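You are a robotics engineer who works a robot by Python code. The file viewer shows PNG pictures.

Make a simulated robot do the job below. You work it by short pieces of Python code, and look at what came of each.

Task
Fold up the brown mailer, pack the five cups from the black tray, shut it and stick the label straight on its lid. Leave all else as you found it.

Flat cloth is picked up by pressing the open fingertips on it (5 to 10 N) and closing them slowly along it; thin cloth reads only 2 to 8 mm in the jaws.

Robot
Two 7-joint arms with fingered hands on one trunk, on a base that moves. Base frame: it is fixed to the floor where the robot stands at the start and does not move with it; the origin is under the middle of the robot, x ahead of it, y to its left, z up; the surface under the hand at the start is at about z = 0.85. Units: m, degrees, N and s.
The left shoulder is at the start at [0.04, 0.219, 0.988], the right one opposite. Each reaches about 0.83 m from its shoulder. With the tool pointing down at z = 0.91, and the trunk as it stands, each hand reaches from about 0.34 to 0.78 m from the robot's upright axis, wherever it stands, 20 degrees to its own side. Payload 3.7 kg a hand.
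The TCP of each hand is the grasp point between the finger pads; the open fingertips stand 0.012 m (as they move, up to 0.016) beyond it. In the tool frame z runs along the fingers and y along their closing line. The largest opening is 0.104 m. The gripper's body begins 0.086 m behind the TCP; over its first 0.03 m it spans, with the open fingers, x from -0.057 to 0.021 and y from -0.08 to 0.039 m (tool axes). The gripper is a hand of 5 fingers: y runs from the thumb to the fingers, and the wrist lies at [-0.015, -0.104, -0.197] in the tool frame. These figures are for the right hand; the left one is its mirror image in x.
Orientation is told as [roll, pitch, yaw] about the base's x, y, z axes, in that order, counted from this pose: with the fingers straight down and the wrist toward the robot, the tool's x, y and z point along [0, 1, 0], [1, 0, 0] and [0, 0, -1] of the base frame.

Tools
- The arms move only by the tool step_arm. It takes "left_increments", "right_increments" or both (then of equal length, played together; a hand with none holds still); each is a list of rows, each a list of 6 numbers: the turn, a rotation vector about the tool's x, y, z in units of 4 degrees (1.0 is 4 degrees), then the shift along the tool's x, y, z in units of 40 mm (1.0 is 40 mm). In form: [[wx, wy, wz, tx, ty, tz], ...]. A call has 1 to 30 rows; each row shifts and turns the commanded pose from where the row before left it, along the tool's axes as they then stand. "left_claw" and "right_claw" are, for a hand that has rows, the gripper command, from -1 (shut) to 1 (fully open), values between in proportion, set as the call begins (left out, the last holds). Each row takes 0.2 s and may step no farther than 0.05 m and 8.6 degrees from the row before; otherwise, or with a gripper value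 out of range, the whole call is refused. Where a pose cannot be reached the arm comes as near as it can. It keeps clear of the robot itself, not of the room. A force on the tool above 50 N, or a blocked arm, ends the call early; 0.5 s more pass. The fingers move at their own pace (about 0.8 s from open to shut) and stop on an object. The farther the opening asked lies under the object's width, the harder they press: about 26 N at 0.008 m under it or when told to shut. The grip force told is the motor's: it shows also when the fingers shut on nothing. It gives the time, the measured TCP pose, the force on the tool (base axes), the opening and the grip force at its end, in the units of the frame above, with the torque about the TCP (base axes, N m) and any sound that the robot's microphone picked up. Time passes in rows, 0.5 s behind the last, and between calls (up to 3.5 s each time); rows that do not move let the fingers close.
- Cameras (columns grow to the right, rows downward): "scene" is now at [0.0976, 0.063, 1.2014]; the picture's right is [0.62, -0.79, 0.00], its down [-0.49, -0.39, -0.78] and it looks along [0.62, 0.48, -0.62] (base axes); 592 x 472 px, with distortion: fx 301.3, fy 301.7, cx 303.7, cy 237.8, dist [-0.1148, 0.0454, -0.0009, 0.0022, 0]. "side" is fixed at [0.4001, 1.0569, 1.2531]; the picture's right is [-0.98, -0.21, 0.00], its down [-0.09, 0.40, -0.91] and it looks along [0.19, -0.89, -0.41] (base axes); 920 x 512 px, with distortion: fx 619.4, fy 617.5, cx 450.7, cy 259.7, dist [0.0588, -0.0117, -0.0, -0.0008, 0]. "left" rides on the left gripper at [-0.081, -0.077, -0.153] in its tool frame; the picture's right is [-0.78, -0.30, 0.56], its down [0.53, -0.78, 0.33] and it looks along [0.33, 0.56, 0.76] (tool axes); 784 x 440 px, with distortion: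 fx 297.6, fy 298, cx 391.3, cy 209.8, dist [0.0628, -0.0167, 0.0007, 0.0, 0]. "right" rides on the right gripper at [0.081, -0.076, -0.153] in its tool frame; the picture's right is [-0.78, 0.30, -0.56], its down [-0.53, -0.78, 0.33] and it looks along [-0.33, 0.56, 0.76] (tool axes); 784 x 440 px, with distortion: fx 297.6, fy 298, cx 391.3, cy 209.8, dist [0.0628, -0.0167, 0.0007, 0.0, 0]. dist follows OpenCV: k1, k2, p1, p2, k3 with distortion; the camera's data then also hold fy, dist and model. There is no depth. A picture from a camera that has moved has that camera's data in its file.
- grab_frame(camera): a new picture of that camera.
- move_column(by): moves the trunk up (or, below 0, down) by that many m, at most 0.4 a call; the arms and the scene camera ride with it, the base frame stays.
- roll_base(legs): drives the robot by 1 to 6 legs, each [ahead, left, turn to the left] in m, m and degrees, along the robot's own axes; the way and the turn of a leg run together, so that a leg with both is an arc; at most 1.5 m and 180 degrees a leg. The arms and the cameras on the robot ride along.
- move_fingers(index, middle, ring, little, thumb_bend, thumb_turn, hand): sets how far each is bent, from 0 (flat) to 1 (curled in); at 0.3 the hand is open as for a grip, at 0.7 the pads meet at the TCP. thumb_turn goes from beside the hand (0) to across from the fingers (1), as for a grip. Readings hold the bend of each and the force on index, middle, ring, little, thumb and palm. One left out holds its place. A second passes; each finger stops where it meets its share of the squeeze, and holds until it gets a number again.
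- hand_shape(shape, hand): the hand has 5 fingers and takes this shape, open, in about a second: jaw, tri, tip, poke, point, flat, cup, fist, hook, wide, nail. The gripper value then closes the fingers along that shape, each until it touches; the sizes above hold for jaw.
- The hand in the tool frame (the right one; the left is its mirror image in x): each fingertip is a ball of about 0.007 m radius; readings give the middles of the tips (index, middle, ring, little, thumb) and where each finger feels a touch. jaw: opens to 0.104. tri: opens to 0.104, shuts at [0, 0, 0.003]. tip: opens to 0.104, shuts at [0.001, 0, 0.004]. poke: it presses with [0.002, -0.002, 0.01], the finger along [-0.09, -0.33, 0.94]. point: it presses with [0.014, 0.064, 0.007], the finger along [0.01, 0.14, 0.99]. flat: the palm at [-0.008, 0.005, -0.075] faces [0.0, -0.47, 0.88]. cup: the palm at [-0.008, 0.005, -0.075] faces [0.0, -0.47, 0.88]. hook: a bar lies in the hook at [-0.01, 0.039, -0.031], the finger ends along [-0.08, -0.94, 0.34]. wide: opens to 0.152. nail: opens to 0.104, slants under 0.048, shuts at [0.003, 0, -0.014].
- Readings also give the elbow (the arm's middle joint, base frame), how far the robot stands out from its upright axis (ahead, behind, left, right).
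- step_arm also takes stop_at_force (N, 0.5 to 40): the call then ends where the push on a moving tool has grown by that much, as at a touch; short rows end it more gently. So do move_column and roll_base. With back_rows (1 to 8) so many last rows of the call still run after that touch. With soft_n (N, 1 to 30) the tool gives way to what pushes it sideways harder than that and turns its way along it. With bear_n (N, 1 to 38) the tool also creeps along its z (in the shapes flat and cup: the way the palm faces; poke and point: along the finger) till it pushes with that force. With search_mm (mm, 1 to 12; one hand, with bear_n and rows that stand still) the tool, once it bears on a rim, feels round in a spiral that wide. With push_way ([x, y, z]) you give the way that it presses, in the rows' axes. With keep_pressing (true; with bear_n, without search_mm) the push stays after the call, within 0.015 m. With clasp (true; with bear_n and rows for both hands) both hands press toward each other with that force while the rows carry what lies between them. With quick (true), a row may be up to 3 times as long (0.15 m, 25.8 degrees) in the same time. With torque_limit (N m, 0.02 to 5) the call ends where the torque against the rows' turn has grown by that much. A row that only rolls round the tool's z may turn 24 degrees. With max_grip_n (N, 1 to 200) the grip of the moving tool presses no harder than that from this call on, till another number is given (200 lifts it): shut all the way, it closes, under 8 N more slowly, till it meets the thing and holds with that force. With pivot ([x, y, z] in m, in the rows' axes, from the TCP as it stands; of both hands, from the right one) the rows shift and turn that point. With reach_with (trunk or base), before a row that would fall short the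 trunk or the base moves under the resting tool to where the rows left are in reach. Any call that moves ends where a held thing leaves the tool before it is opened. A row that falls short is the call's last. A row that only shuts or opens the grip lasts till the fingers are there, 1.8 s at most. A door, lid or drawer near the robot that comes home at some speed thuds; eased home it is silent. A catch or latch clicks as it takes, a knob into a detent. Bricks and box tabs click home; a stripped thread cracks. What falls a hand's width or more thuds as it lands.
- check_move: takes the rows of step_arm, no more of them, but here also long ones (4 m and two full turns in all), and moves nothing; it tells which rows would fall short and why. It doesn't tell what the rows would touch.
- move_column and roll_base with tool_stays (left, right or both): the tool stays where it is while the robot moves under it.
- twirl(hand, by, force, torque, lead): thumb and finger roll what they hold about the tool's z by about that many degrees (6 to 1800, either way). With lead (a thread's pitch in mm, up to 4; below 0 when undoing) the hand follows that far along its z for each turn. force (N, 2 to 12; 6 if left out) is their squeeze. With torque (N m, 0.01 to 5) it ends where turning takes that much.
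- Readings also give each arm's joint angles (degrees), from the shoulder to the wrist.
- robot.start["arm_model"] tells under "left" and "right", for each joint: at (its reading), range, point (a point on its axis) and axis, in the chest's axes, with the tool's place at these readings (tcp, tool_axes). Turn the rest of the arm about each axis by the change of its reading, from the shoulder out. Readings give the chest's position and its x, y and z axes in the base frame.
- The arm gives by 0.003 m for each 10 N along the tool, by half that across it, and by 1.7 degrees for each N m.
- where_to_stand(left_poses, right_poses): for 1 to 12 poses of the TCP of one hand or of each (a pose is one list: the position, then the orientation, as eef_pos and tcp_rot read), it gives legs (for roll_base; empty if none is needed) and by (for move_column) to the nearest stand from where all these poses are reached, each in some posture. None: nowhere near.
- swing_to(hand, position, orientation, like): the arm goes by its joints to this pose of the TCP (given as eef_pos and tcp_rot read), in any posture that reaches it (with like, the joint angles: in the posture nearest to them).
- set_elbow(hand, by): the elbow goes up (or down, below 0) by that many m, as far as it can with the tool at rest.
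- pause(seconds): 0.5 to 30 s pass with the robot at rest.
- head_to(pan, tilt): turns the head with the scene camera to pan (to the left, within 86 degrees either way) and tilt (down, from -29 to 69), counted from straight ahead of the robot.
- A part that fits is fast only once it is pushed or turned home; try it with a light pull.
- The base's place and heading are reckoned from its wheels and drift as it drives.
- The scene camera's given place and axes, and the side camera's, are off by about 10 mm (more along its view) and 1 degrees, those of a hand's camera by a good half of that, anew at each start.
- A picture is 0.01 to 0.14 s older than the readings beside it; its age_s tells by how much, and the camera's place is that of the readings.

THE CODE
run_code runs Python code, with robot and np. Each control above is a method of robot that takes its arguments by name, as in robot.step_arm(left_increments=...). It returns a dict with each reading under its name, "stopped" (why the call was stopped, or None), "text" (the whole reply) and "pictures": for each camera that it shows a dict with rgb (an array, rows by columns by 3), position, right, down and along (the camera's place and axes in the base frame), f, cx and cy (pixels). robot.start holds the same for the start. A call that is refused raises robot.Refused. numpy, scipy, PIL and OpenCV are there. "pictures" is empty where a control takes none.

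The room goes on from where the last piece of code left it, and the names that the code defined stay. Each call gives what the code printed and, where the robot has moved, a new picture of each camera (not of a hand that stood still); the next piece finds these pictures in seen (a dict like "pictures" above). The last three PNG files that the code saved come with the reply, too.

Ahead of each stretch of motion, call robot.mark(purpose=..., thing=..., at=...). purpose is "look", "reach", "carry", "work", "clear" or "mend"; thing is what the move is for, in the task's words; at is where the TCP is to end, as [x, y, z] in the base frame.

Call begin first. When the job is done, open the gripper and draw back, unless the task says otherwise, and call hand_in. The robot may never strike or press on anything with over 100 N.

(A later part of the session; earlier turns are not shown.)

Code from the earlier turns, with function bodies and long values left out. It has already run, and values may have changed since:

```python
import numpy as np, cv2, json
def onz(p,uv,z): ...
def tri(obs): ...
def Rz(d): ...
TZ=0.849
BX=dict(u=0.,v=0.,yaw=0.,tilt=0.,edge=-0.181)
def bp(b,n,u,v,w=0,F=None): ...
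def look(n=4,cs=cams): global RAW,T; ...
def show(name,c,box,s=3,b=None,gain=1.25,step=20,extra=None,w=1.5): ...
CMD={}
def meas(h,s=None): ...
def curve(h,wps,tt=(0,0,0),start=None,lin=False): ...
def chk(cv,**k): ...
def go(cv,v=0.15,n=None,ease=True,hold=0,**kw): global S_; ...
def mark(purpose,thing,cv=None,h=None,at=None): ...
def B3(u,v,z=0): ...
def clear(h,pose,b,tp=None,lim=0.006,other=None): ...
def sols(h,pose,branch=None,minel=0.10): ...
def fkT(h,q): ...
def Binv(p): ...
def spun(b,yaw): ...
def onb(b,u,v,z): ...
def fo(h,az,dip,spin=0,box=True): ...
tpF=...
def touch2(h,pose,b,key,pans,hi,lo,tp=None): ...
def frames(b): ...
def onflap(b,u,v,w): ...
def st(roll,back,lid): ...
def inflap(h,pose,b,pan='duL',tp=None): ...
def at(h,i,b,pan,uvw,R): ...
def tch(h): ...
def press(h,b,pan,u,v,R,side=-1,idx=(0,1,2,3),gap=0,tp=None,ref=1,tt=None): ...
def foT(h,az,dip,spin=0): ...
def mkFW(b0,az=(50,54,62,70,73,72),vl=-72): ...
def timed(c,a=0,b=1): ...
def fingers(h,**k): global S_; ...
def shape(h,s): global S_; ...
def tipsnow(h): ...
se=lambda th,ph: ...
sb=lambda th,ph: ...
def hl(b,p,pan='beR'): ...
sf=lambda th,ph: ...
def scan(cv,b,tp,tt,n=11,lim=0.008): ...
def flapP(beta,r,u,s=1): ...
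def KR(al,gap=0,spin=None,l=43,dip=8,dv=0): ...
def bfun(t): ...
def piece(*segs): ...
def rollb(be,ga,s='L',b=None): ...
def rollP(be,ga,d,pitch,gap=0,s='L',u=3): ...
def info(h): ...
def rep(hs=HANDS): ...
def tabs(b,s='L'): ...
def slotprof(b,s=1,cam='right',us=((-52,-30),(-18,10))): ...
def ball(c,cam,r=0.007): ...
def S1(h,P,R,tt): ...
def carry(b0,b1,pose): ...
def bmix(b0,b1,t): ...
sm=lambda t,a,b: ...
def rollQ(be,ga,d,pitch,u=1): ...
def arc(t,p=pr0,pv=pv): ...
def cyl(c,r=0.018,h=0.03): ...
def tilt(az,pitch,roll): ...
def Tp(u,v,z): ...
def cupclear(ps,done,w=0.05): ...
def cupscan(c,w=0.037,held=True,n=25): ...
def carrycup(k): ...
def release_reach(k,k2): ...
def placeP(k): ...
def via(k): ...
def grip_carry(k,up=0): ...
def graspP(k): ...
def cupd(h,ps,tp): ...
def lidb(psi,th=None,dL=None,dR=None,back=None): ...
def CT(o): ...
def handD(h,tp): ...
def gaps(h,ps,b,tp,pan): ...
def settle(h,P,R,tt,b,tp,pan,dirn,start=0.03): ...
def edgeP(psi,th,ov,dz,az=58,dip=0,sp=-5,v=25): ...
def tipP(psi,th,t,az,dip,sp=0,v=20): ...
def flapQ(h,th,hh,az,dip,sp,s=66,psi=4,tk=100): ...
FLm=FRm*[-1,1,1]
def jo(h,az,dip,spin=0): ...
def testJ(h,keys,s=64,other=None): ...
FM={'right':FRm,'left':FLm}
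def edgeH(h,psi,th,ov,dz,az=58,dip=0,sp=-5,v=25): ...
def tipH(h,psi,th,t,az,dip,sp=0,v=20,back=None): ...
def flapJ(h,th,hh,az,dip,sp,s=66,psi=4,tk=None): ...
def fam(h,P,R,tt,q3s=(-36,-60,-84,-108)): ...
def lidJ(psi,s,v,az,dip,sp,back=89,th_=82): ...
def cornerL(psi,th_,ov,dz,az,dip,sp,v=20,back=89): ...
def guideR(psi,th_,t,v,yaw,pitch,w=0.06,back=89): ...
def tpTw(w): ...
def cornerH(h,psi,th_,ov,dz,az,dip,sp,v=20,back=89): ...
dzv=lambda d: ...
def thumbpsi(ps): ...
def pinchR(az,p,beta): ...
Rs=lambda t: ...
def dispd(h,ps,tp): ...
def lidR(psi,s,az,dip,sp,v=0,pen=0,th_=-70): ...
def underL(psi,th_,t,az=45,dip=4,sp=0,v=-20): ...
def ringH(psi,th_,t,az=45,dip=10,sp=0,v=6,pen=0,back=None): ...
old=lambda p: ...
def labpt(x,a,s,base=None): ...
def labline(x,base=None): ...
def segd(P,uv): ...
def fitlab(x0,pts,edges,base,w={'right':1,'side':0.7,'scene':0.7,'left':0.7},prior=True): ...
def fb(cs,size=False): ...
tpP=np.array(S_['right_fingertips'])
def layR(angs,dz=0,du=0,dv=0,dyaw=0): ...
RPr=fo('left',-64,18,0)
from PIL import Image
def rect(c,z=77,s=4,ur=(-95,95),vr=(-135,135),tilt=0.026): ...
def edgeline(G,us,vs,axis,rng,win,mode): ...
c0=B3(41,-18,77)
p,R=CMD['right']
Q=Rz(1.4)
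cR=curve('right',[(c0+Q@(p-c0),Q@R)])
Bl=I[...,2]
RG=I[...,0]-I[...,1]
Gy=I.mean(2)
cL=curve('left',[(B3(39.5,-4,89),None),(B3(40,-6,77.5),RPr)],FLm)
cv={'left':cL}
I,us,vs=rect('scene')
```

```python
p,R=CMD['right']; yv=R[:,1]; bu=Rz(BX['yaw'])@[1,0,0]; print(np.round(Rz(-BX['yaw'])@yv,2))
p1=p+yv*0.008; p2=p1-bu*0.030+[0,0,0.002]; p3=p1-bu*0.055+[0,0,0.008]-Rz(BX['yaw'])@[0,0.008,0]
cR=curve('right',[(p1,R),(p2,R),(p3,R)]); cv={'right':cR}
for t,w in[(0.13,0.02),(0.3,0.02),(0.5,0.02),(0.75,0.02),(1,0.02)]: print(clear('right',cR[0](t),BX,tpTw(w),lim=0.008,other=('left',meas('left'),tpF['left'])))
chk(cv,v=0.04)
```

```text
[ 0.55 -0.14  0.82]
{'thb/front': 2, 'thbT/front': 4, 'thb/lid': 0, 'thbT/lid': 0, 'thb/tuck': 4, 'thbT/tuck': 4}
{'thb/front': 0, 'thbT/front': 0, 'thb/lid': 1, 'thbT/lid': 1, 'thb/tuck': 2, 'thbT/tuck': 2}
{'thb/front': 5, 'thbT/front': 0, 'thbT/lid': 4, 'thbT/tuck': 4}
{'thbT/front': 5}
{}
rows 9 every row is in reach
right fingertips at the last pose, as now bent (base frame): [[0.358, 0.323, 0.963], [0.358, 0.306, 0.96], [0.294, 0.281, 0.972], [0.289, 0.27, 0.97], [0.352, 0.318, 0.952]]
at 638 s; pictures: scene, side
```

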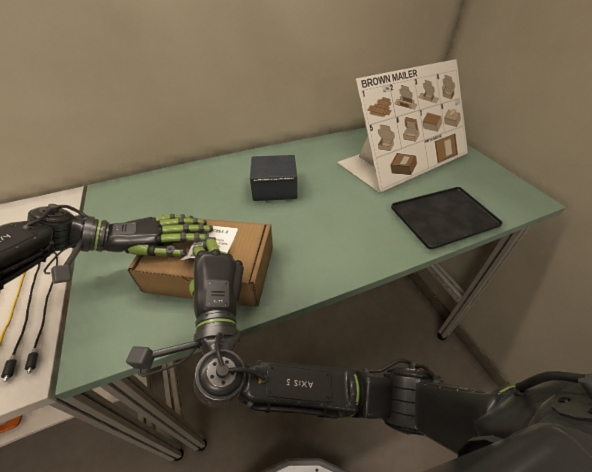

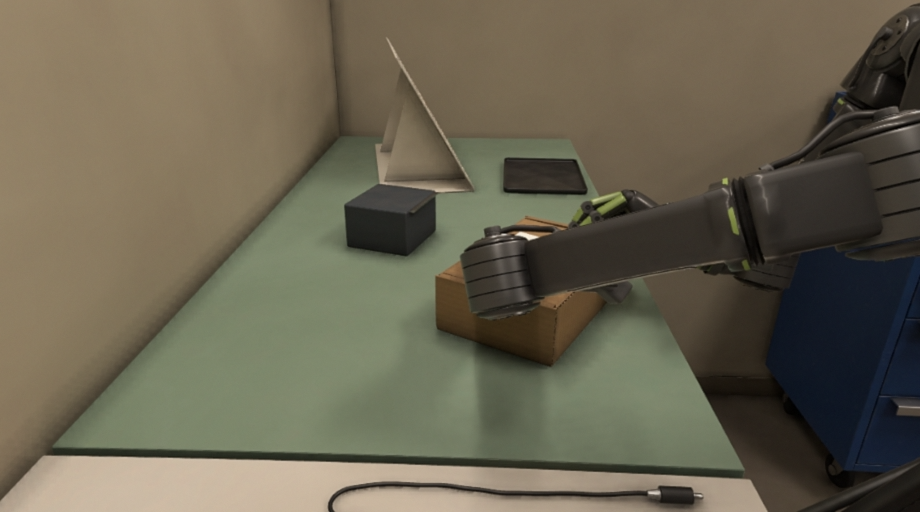

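```python
p1=p+yv*0.007; p2=p1-bu*0.030+[0,0,0.005]; p3=p1-bu*0.052+[0,0,0.010]-Rz(BX['yaw'])@[0,0.008,0]
cR=curve('right',[(p1,R),(p2,R),(p3,R)]); cv={'right':cR}
mark('clear','label',cv,'right')
go(cv,v=0.04,right_claw=-0.73); info('right'); info('left')
look(6)
I,us,vs=rect('scene'); Image.fromarray(np.clip(I,0,255).astype(np.uint8)).save('a.png')
show('b.png','right',(220,180,560,400),3.5,step=20,gain=1.3)
show('c.png','left',(320,0,530,200),5.5,step=10,gain=1.2)
```

```text
t 639.8 stopped: None {}
  left tcp [11.  37.5 21.7] err [1.3 0.7 2.2] 1.3deg F [-1.3 -0.   5.5] ff [1.2, 3.3, 1.2, 0.1, 0.2, 0.0] open 0.0962 q [86, 17, -121, 38, 0, 67, 75] elb z 0.27
  right tcp [-113.3  -10.3  111.2] err [-1.8  1.5  2.1] 0.5deg F [ 0.6  0.2 -0.6] ff [0.1, 0.0, 0.0, 0.0, 0.0, 0.0] open 0.0149 q [19, 6, -66, 112, -74, -81, 91] elb z 0.01
[[0.0086, 0.0142, 0.0037], [-0.0089, 0.0146, 0.0032], [-0.0255, -0.0068, -0.0558], [-0.036, -0.0079, -0.0625], [0.0011, -0.0151, 0.0029]] [0.65, 0.65, 0.95, 0.96, 0.64, 1.0] grip 0.0
[[-87.0, -21.0, 125.0], [-81.0, -37.0, 118.0], [-132.0, -77.0, 120.0], [-134.0, -89.0, 117.0], [-101.0, -24.0, 98.0]] None {}
[[-0.0128, 0.0964, -0.0254], [0.0101, 0.1065, -0.0189], [0.0331, 0.0975, -0.0243], [0.0546, 0.0757, -0.0366], [-0.0418, 0.0569, -0.0469]] [0.0, 0.0, 0.0, 0.01, 0.32, 0.0] grip 0.1
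[[13.0, -3.0, 83.0], [39.0, -3.0, 81.0], [55.0, 16.0, 83.0], [63.0, 48.0, 86.0], [-33.0, 25.0, 87.0]] [[-0.0121, 0.0938, -0.0193], [0.0118, 0.1042, -0.0151], [0.0329, 0.0962, -0.0192], None, None] {}
at 640 s; pictures: scene, right, left, side, a.png, b.png, c.png
```

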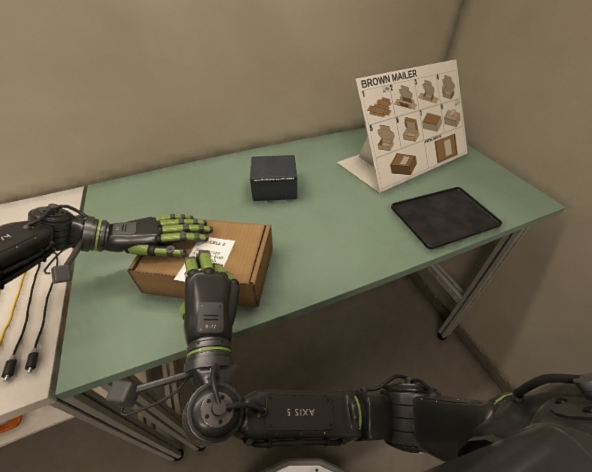

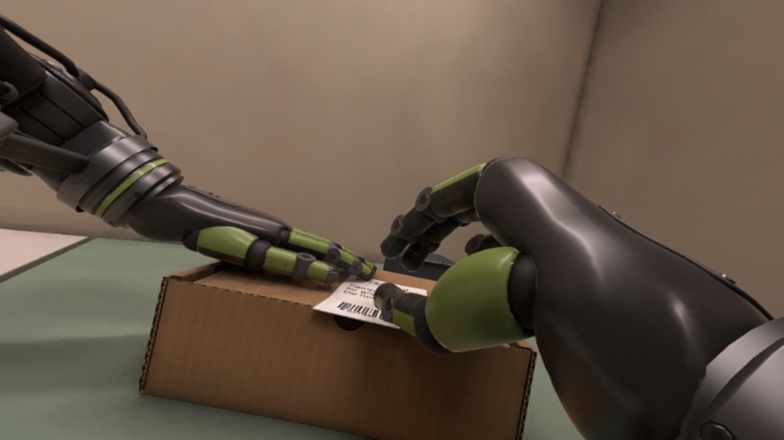

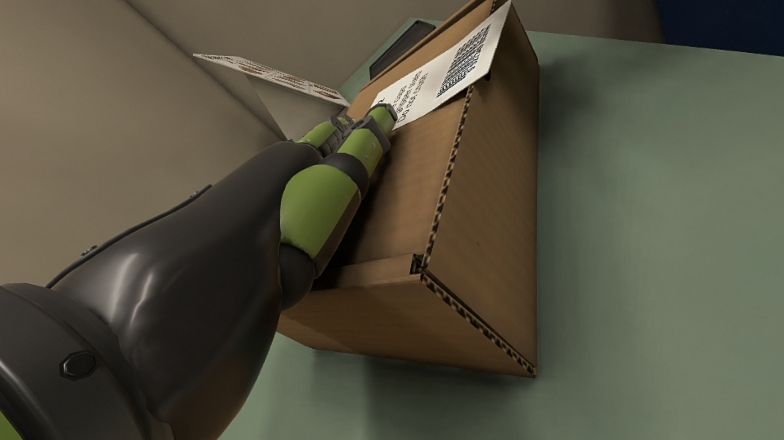

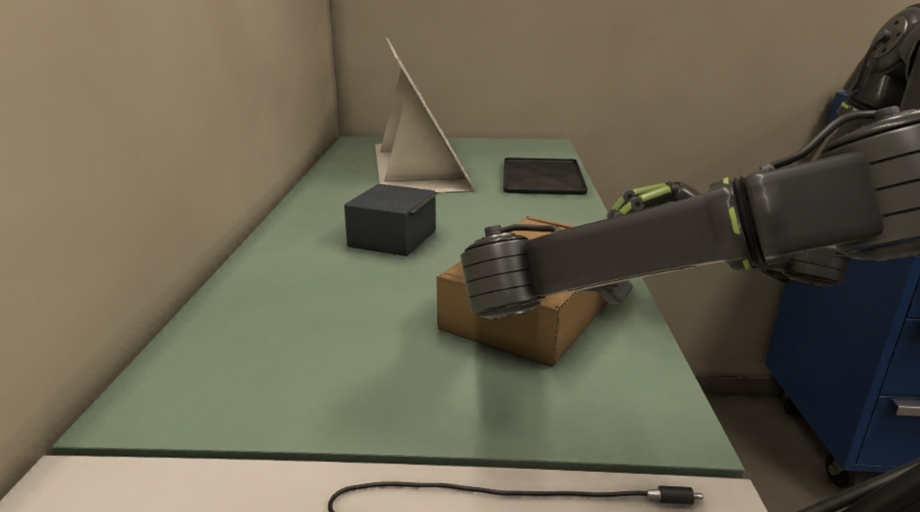

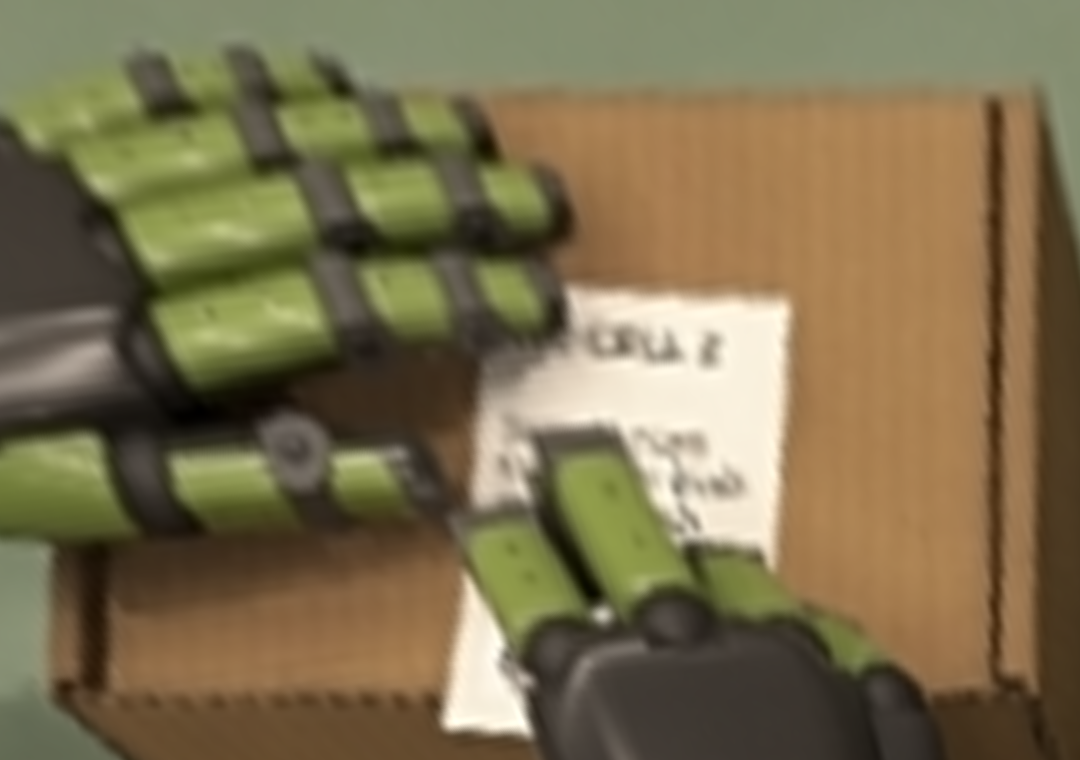

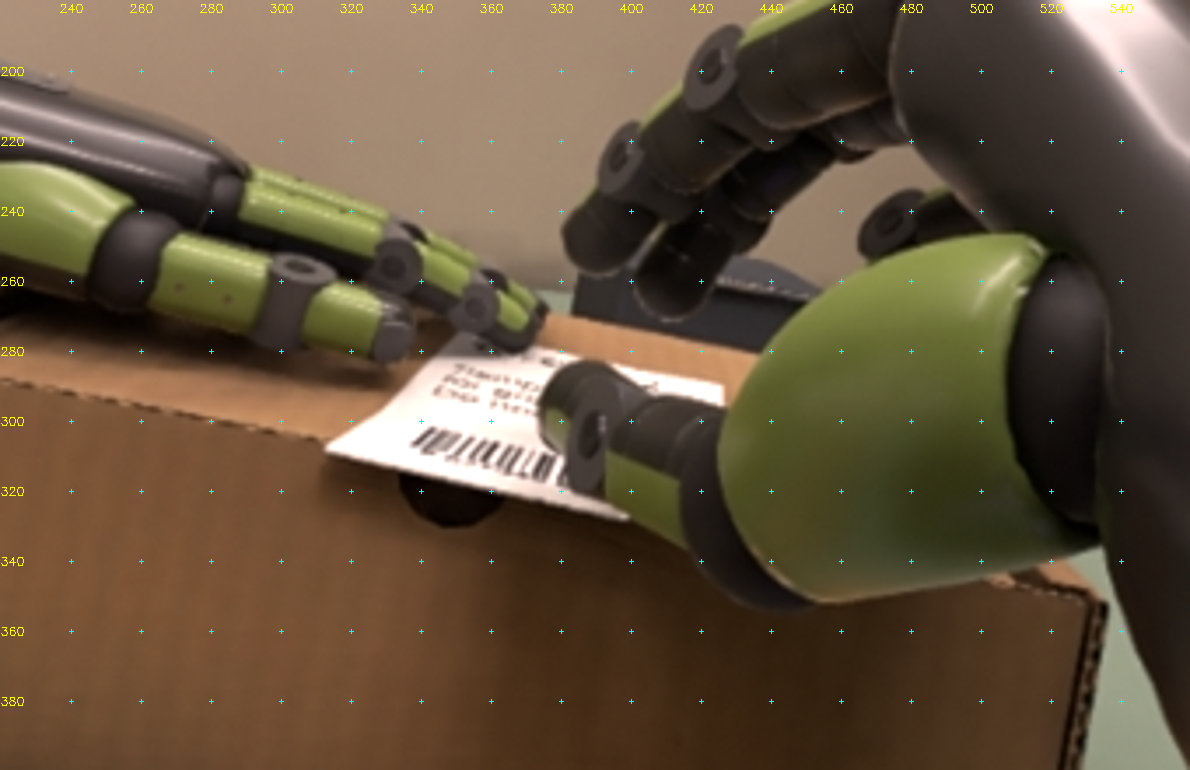

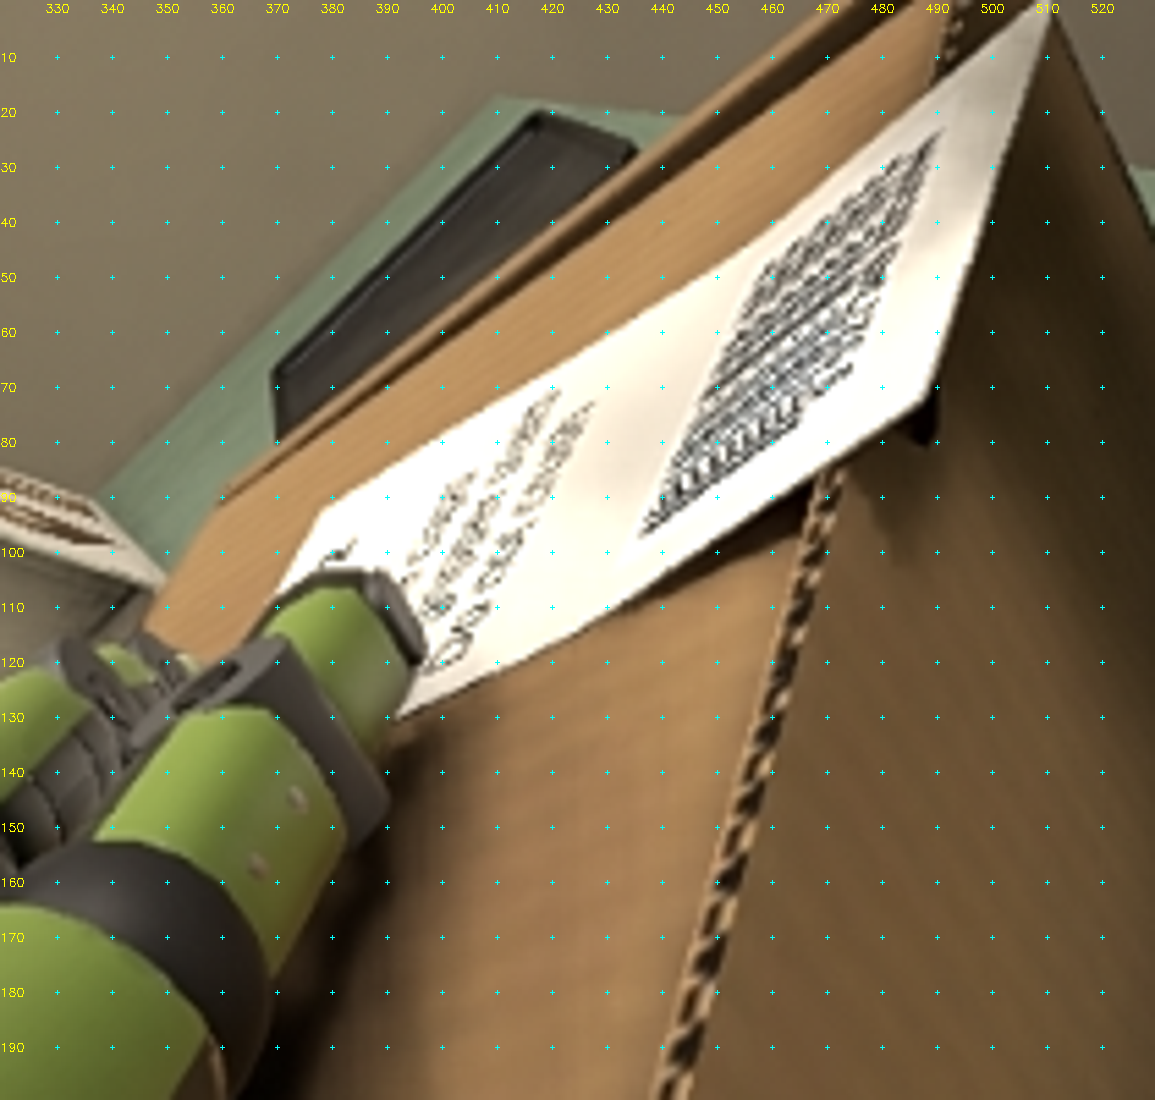

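```python
look(10)
show('a.png','scene',(115,200,285,315),7,step=10,gain=1.1)
show('b.png','right',(130,250,560,410),2.8,step=20,gain=1.2)
show('c.png','left',(330,0,560,160),5.2,step=10,gain=1.0)
```

```text
at 640 s; pictures: a.png, b.png, c.png
```

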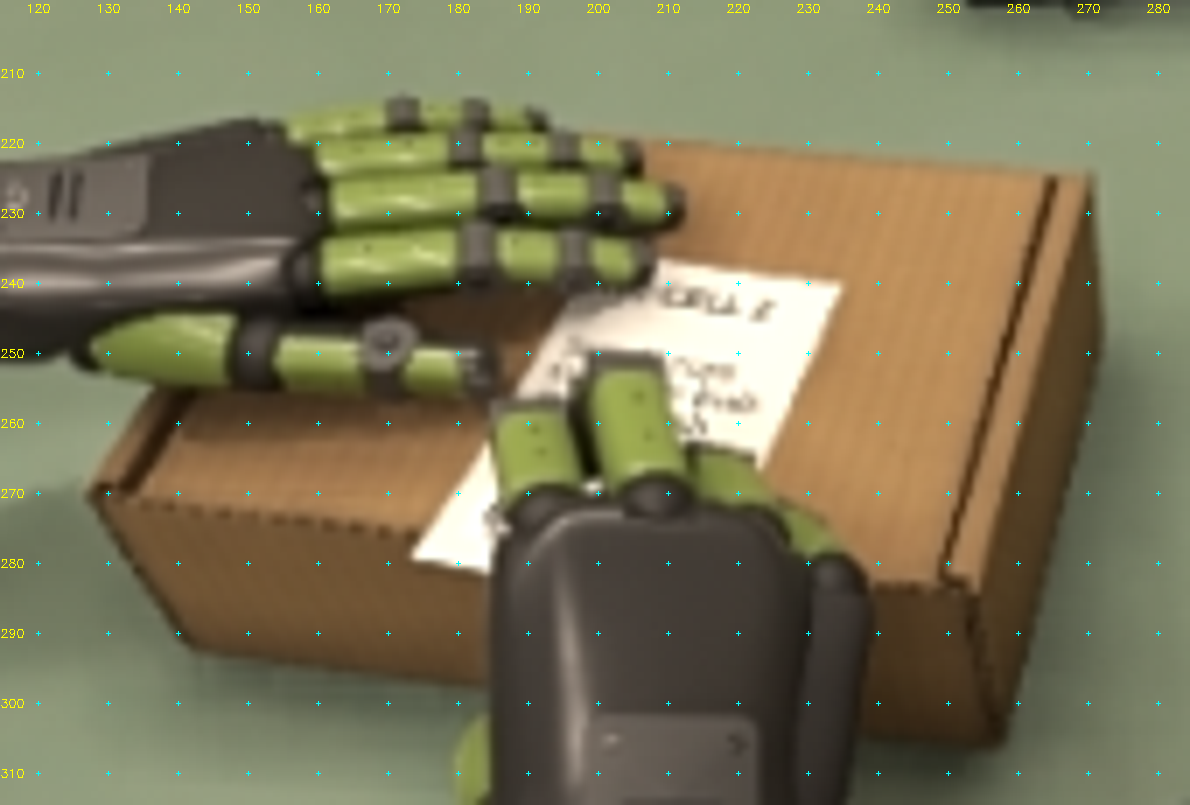

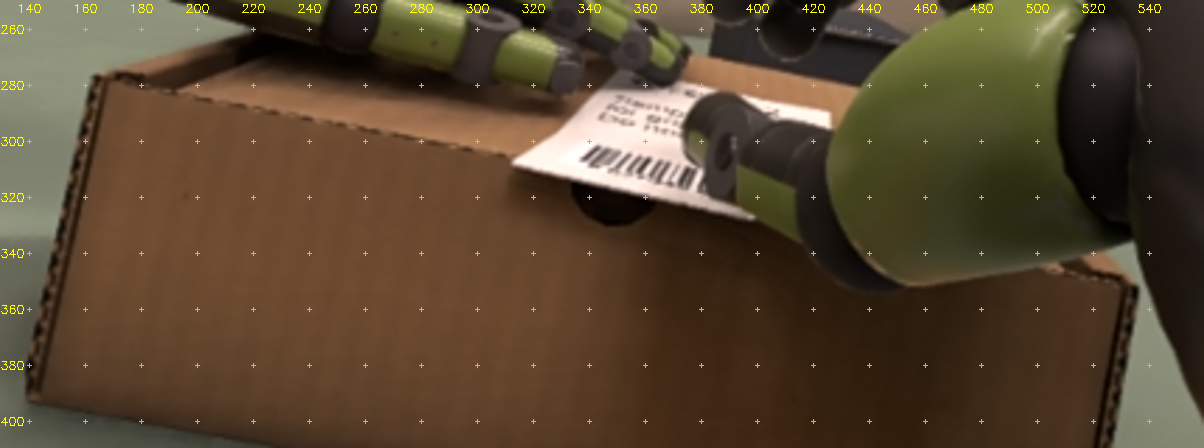

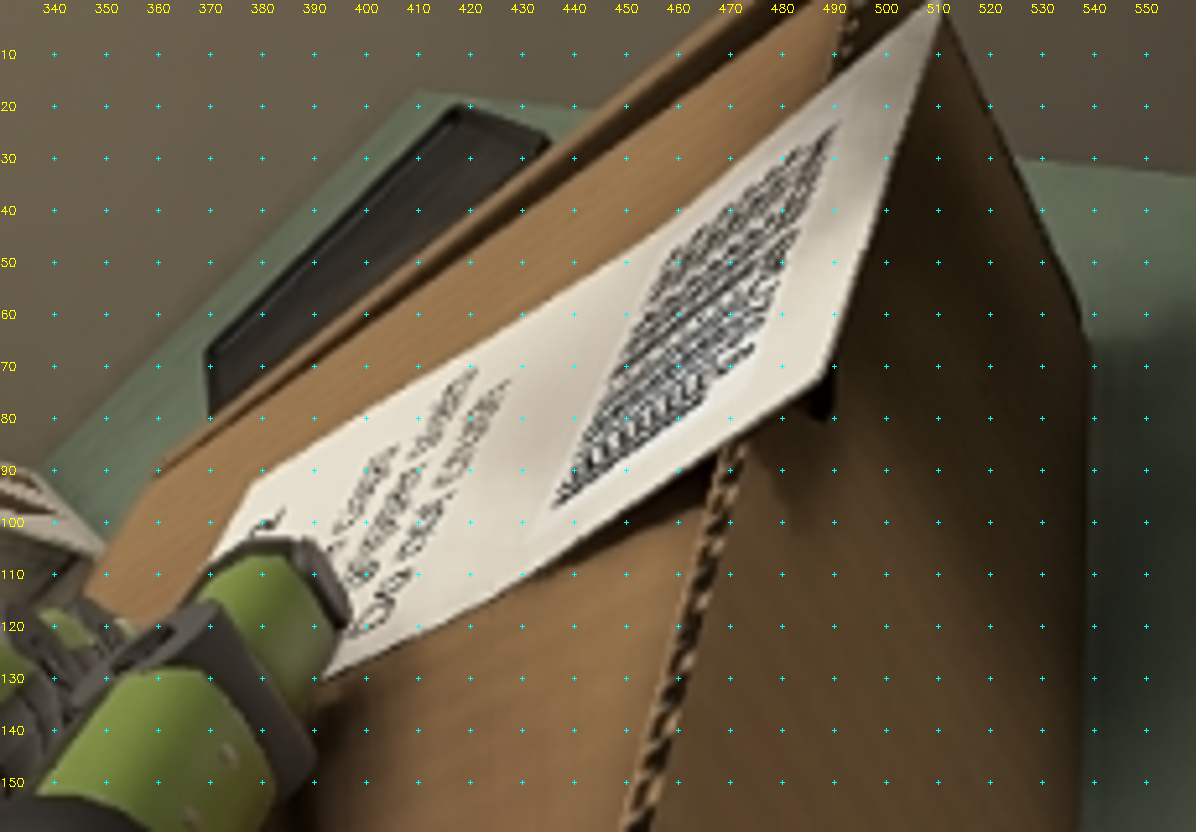

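```python
OB={'scene':[((1,-1,1),(270.6,224.4)),((-1,-1,1),(253.9,284)),((-1,-1,0),(257.6,306.2)),((-1,1,0),(141.3,292)),((-1,1,1),(126.8,269.7)),((1,-1,0),(272.3,248))],
'right':[((-1,1,1),(163,276)),((-1,-1,1),(536.5,352)),((-1,1,0),(138,393))]}
fb(['scene']); fb(['right']); x=fb(['scene','right'])
BX.update(u=-0.0181,v=-0.0318,yaw=-29.0)
X,r=tri([(T['scene'],(173.2,279)),(T['right'],(312.3,308)),(T['left'],(488.5,71.5))]); print('near left',np.round(Binv(X),1),r)
X,r=tri([(T['scene'],(235,240.2)),(T['left'],(378,92.3)),(T['right'],(426,290))]); print('far right',np.round(Binv(X),1),r)
for c,uv,z in [('left',(510.5,0),79),('right',(398,327.5),79),('scene',(184,281),79),('scene',(208,236.4),76),('scene',(222.5,266),75)]: print(c,np.round(Binv(onz(T[c],np.array([uv]),TZ+z*1e-3)[0]),1))
print(np.round(Binv(bp(BX,'front',-150,-20,-1.5)),1))
```

```text
['scene'] [-18.3 -32.1 -29.3] 0.65
['right'] [-18.6 -31.6 -30.5] 0.95
['scene', 'right'] [-18.1 -31.9 -29.9] 0.93
near left [-89.6  22.5  77.7] [array([0.1, 0.4]), array([ 0.2, -0.9]), array([-0.9,  0.6])]
far right [ 19.6 -61.7  76.5] [array([-0.3,  0.2]), array([0.4, 1.3]), array([ 1.1, -1. ])]
left [-94.8 -43.1  79. ]
right [-98.8 -30.8  79. ]
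scene [-91.2   0.9  79. ]
scene [24.5 -4.  76. ]
scene [-46.1 -56.   75. ]
[-82.3 -20.   74.1]
at 640 s; pictures: none, as the robot has not moved
```

```python
BX.update(yaw=-29.3,front=88)
R=CMD['right'][1]; w=0.028; TH=np.array([0.0007,-w/2-0.008,0.003])
pth=[(-110,-21,88),(-105,-17,68),(-93,-16,66),(-90.5,-16,73),(-88,-16,81),(-81,-16,86)]
cR=curve('right',[(B3(*q),R) for q in pth],TH); cv={'right':cR}
print(np.round(Binv(CMD['right'][0]+R@TH)))
for t in np.linspace(0,1,12):
    ps=cR[0](t); print(np.round(Binv(ps[0]+tpTw(w)[[4,1]]@R.T)).tolist(),{k:a for k,a in clear('right',ps,BX,tpTw(w),lim=0.007,other=('left',meas('left'),tpF['left'])).items() if 'tuck' not in k},{k:a for k,a in clear('right',ps,BX,tpTw(w),lim=0.03).items() if 'table' in k})
r=chk(cv,v=0.04)
```

```text
[-101.  -23.   90.]
[[-101.0, -24.0, 90.0], [-74.0, -36.0, 121.0]] {} {}
[[-108.0, -22.0, 89.0], [-81.0, -35.0, 120.0]] {} {}
[[-110.0, -21.0, 86.0], [-82.0, -34.0, 118.0]] {} {}
[[-109.0, -20.0, 79.0], [-81.0, -33.0, 111.0]] {} {}
[[-107.0, -19.0, 72.0], [-80.0, -32.0, 104.0]] {} {}
[[-105.0, -18.0, 68.0], [-77.0, -30.0, 99.0]] {} {}
[[-99.0, -17.0, 66.0], [-71.0, -30.0, 98.0]] {} {}
[[-93.0, -17.0, 66.0], [-65.0, -29.0, 97.0]] {'thbT/front': 4, 'thbT/lid': 6} {}
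[[-91.0, -17.0, 71.0], [-63.0, -29.0, 103.0]] {'thbT/front': 1, 'thbT/lid': 3} {}
[[-89.0, -17.0, 78.0], [-61.0, -29.0, 109.0]] {'thbT/front': 0, 'thbT/lid': 3} {}
[[-86.0, -17.0, 82.0], [-59.0, -29.0, 114.0]] {'thbT/front': 1, 'thbT/lid': 4} {}
[[-81.0, -17.0, 86.0], [-53.0, -29.0, 117.0]] {'thbT/front': 2, 'thbT/lid': 5} {}
rows 9 every row is in reach
right fingertips at the last pose, as now bent (base frame): [[0.386, 0.319, 0.968], [0.387, 0.302, 0.961], [0.324, 0.282, 0.963], [0.319, 0.271, 0.961], [0.372, 0.32, 0.942]]
at 640 s; pictures: scene, side
```

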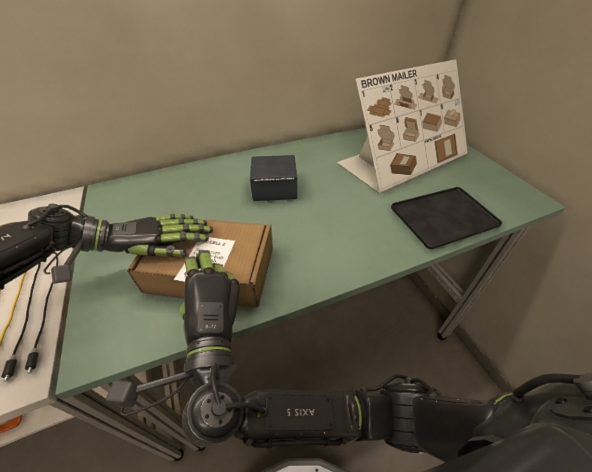

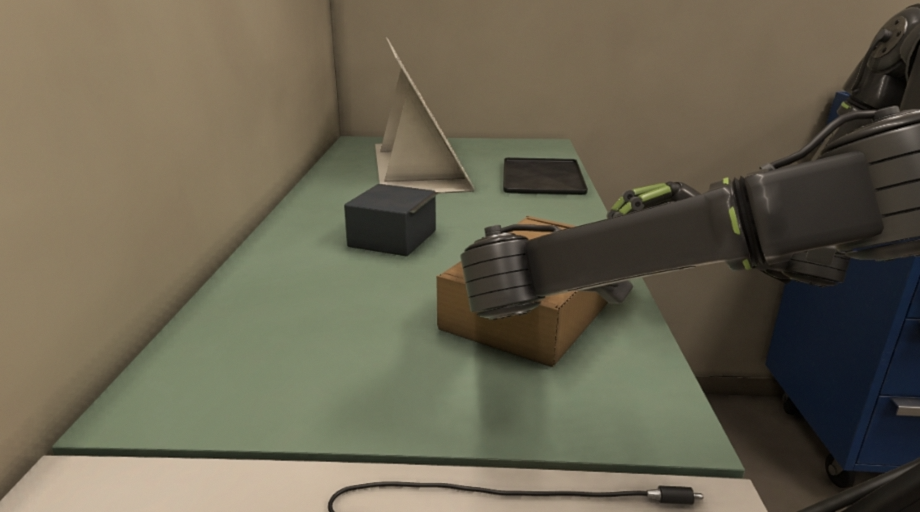

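```python
pth=[(-110,-21,87),(-106,-17,68),(-97,-16,64),(-89.5,-16,65),(-89,-16,71)]
cv={'right':curve('right',[(B3(*q),R) for q in pth],TH)}
mark('mend','label',cv,'right')
go(cv,v=0.035,right_claw=-0.46); info('right')
look(6)
show('b.png','right',(250,180,500,360),4.8,step=20,gain=1.2)
show('c.png','left',(380,0,580,160),6,step=10,gain=1.1)
```

```text
t 641.9 stopped: None {}
  left tcp [10.6 35.2 19.6] err [ 0.8 -1.6  0.1] 1.4deg F [-1.3  1.3  4. ] ff [0.0, 3.0, 2.1, 0.0, 0.0, 0.0] open 0.0962 q [86, 17, -121, 38, 0, 67, 75] elb z 0.27
  right tcp [-96.7  -8.6  92. ] err [0.6 3.1 1.9] 0.5deg F [-0.2 -0.1 -1. ] ff [0.1, 0.0, 0.0, 0.0, 0.5, 0.1] open 0.0288 q [20, 7, -65, 107, -74, -80, 95] elb z 0.01
[[0.0095, 0.0208, 0.0033], [-0.0082, 0.0217, 0.0044], [-0.0255, -0.0068, -0.0558], [-0.036, -0.0079, -0.0625], [-0.0007, -0.0235, 0.0033]] [0.59, 0.59, 0.95, 0.96, 0.59, 1.0] grip 0.0
[[-69.0, -11.0, 111.0], [-62.0, -26.0, 105.0], [-117.0, -67.0, 100.0], [-119.0, -79.0, 98.0], [-90.0, -14.0, 71.0]] [None, None, None, None, [0.0015, -0.0167, 0.0003]] {}
at 642 s; pictures: scene, right, side, b.png, c.png
```

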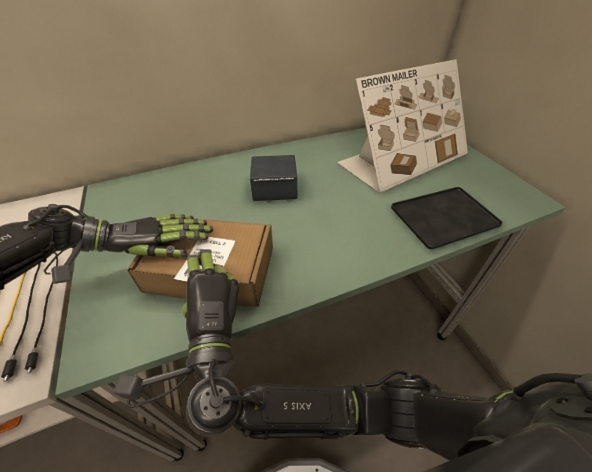

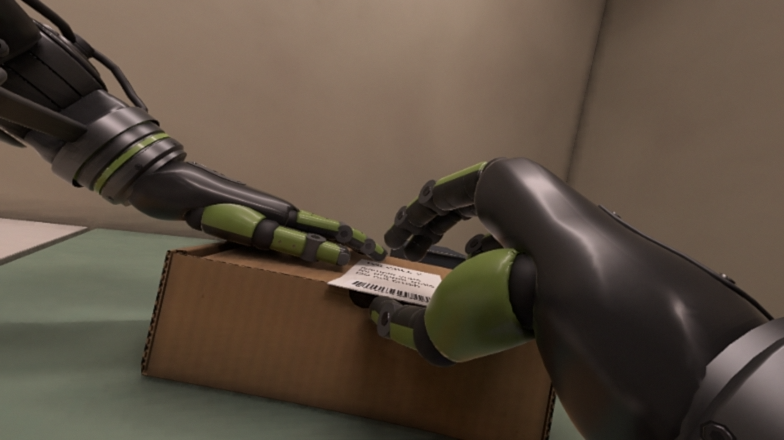

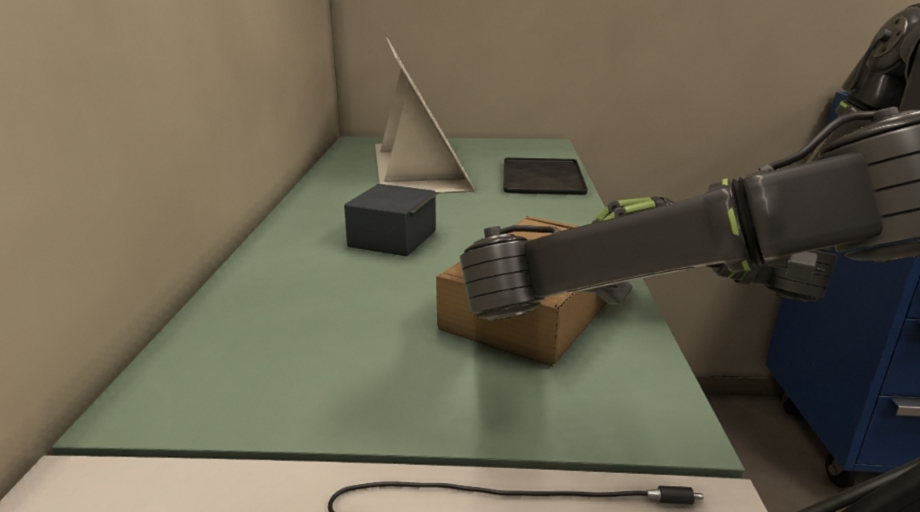

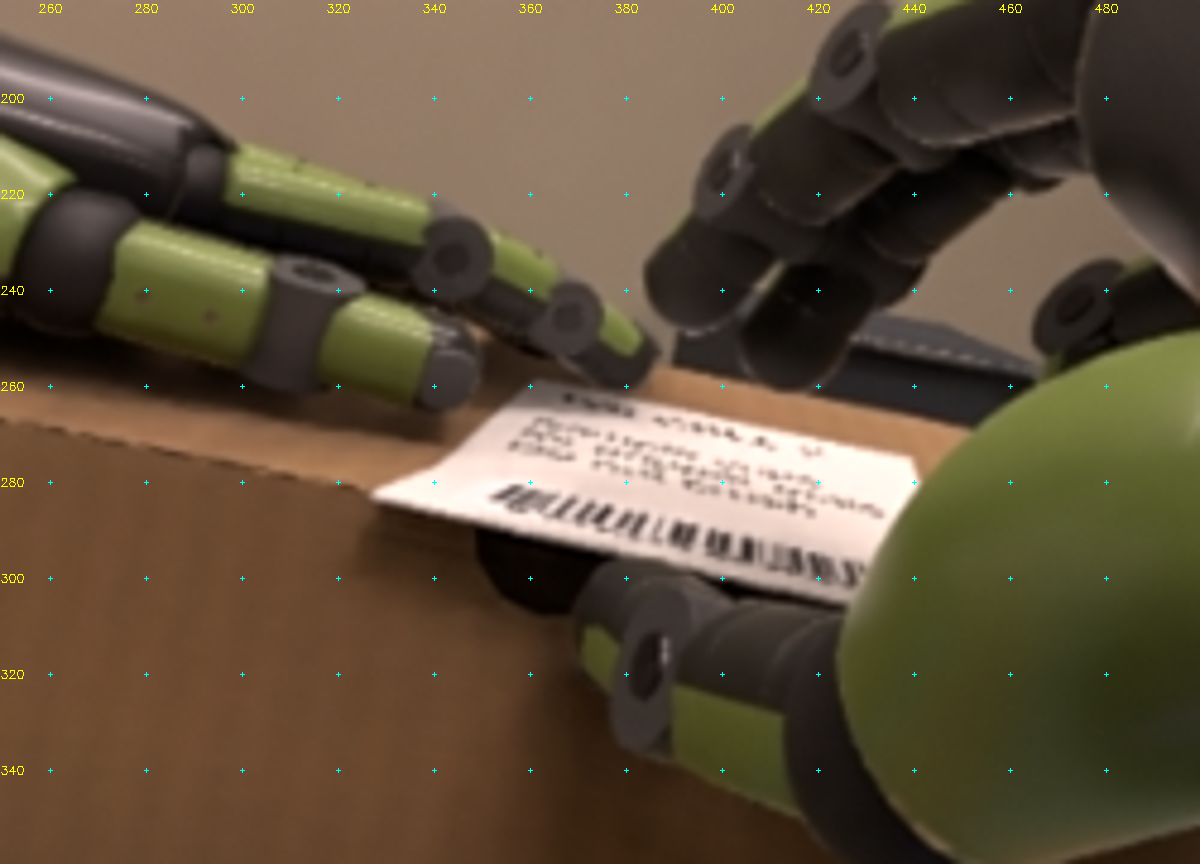

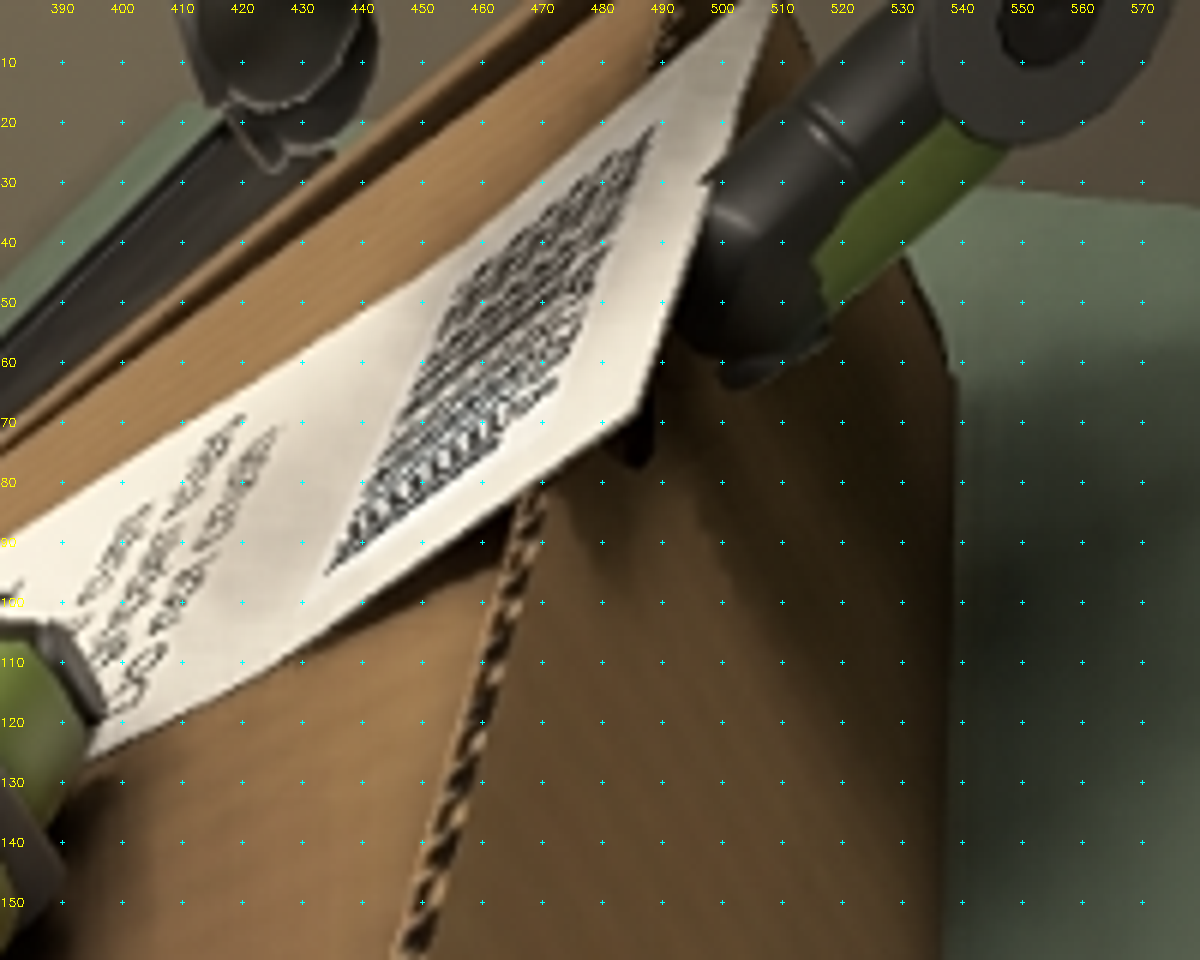

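```python
RH=fo('left',-62,21,2)
for P in [(-22,44,72)]:
    ps=(B3(*P)-RH@FLm,RH); print(np.round(Binv(ps[0]+tpF['left']@RH.T)).tolist(),clear('left',ps,BX,tpF['left'],lim=0.008,other=('right',CMD['right'],tpTw(0.028))),sols('left',ps,True,minel=0.05)[0][0])
print(np.round(Binv(CMD['left'][0]+CMD['left'][1]@FLm),1))
cL=curve('left',[(B3(38,-2,92),None),(B3(5,26,97),fo('left',-63,20,1)),(B3(-21,43,90),RH),(B3(-22,44,72),RH)],FLm)
scan({'left':cL},BX,{'left':tpF['left'],'right':tpTw(0.028)},FM,n=9,lim=0.003)
```

```text
[[-48.0, 43.0, 73.0], [-23.0, 46.0, 73.0], [-8.0, 65.0, 72.0], [-1.0, 98.0, 78.0], [-93.0, 69.0, 84.0]] {'thbT/front': 7, 'idx/lid': 4, 'idxT/lid': -8, 'mid/lid': 3, 'midT/lid': -9, 'ring/lid': 2, 'ringT/lid': -8, 'lit/lid': 8, 'litT/lid': -4, 'litT/duL': 5, 'lit/topL': 8, 'litT/topL': 6, 'lit/inL': 8, 'litT/inL': 6} 49.91614518471545
[40.8 -5.1 77.5]
0.00 l [41, -5, 78] {'idxT/lid': -6, 'midT/lid': -5, 'ringT/lid': -6, 'litT/lid': -1, 'thb/lid': 2, 'thbT/lid': 2} 37
0.12 l [38, -2, 91] {} 39
0.25 l [32, 4, 94] {} 40
0.38 l [21, 13, 96] {} 40
0.50 l [9, 23, 97] {} 40
0.62 l [-4, 32, 96] {} 40
0.75 l [-17, 40, 93] {} 40
0.88 l [-21, 43, 87] {} 41
1.00 l [-22, 44, 72] {'idxT/lid': -8, 'midT/lid': -9, 'ring/lid': 2, 'ringT/lid': -8, 'litT/lid': -4} 41
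at 642 s; pictures: none, as the robot has not moved
```

```python
p,R=CMD['right']
cv={'left':cL,'right':timed(curve('right',[(p+[0,0,-0.002],R)]),0,0.2)}
mark('mend','label',cv,'left')
go(cv,v=0.06,hold=2); info('left'); info('right')
look(6)
I,us,vs=rect('scene',ur=(-105,95)); Image.fromarray(np.clip(I,0,255).astype(np.uint8)).save('a.png')
show('b.png','right',(250,180,500,360),4.8,step=20,gain=1.2)
show('c.png','left',(300,0,520,170),5.5,step=10,gain=1.1)
```

```text
t 644.8 stopped: None {}
  left tcp [-26.5 113.1  22.6] err [0.4 0.1 3.3] 1.3deg F [-0.5  1.3  6.4] ff [0.5, 2.0, 3.0, 0.1, 0.0, 0.1] open 0.0 q [91, 32, -124, 58, -4, 61, 77] elb z 0.30
  right tcp [-96.   -9.   89.5] err [1.3 2.7 1.4] 0.5deg F [-0.7 -0.4  0.4] ff [0.0, 0.0, 0.0, 0.0, 0.0, 0.0] open 0.0275 q [20, 7, -66, 107, -74, -80, 96] elb z 0.01
[[-0.0119, 0.097, -0.0252], [0.0105, 0.1076, -0.022], [0.0326, 0.0992, -0.026], [0.0546, 0.0757, -0.0366], [-0.0418, 0.0569, -0.0469]] [0.0, 0.0, 0.0, 0.0, 0.32, 0.0] grip 0.0
[[-48.0, 45.0, 80.0], [-23.0, 46.0, 80.0], [-8.0, 65.0, 80.0], [-1.0, 98.0, 82.0], [-96.0, 70.0, 87.0]] [[-0.011, 0.0942, -0.0196], [0.0114, 0.1057, -0.0164], [0.0329, 0.0978, -0.021], None, None] {}
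[[0.0095, 0.0208, 0.0033], [-0.0082, 0.0217, 0.0044], [-0.0255, -0.0068, -0.0558], [-0.036, -0.0079, -0.0625], [0.0001, -0.0223, 0.0028]] [0.59, 0.59, 0.95, 0.96, 0.6, 1.0] grip 0.1
[[-68.0, -11.0, 109.0], [-61.0, -26.0, 102.0], [-116.0, -67.0, 98.0], [-118.0, -79.0, 96.0], [-89.0, -14.0, 70.0]] None {}
at 645 s; pictures: scene, right, left, side, a.png, b.png, c.png
```

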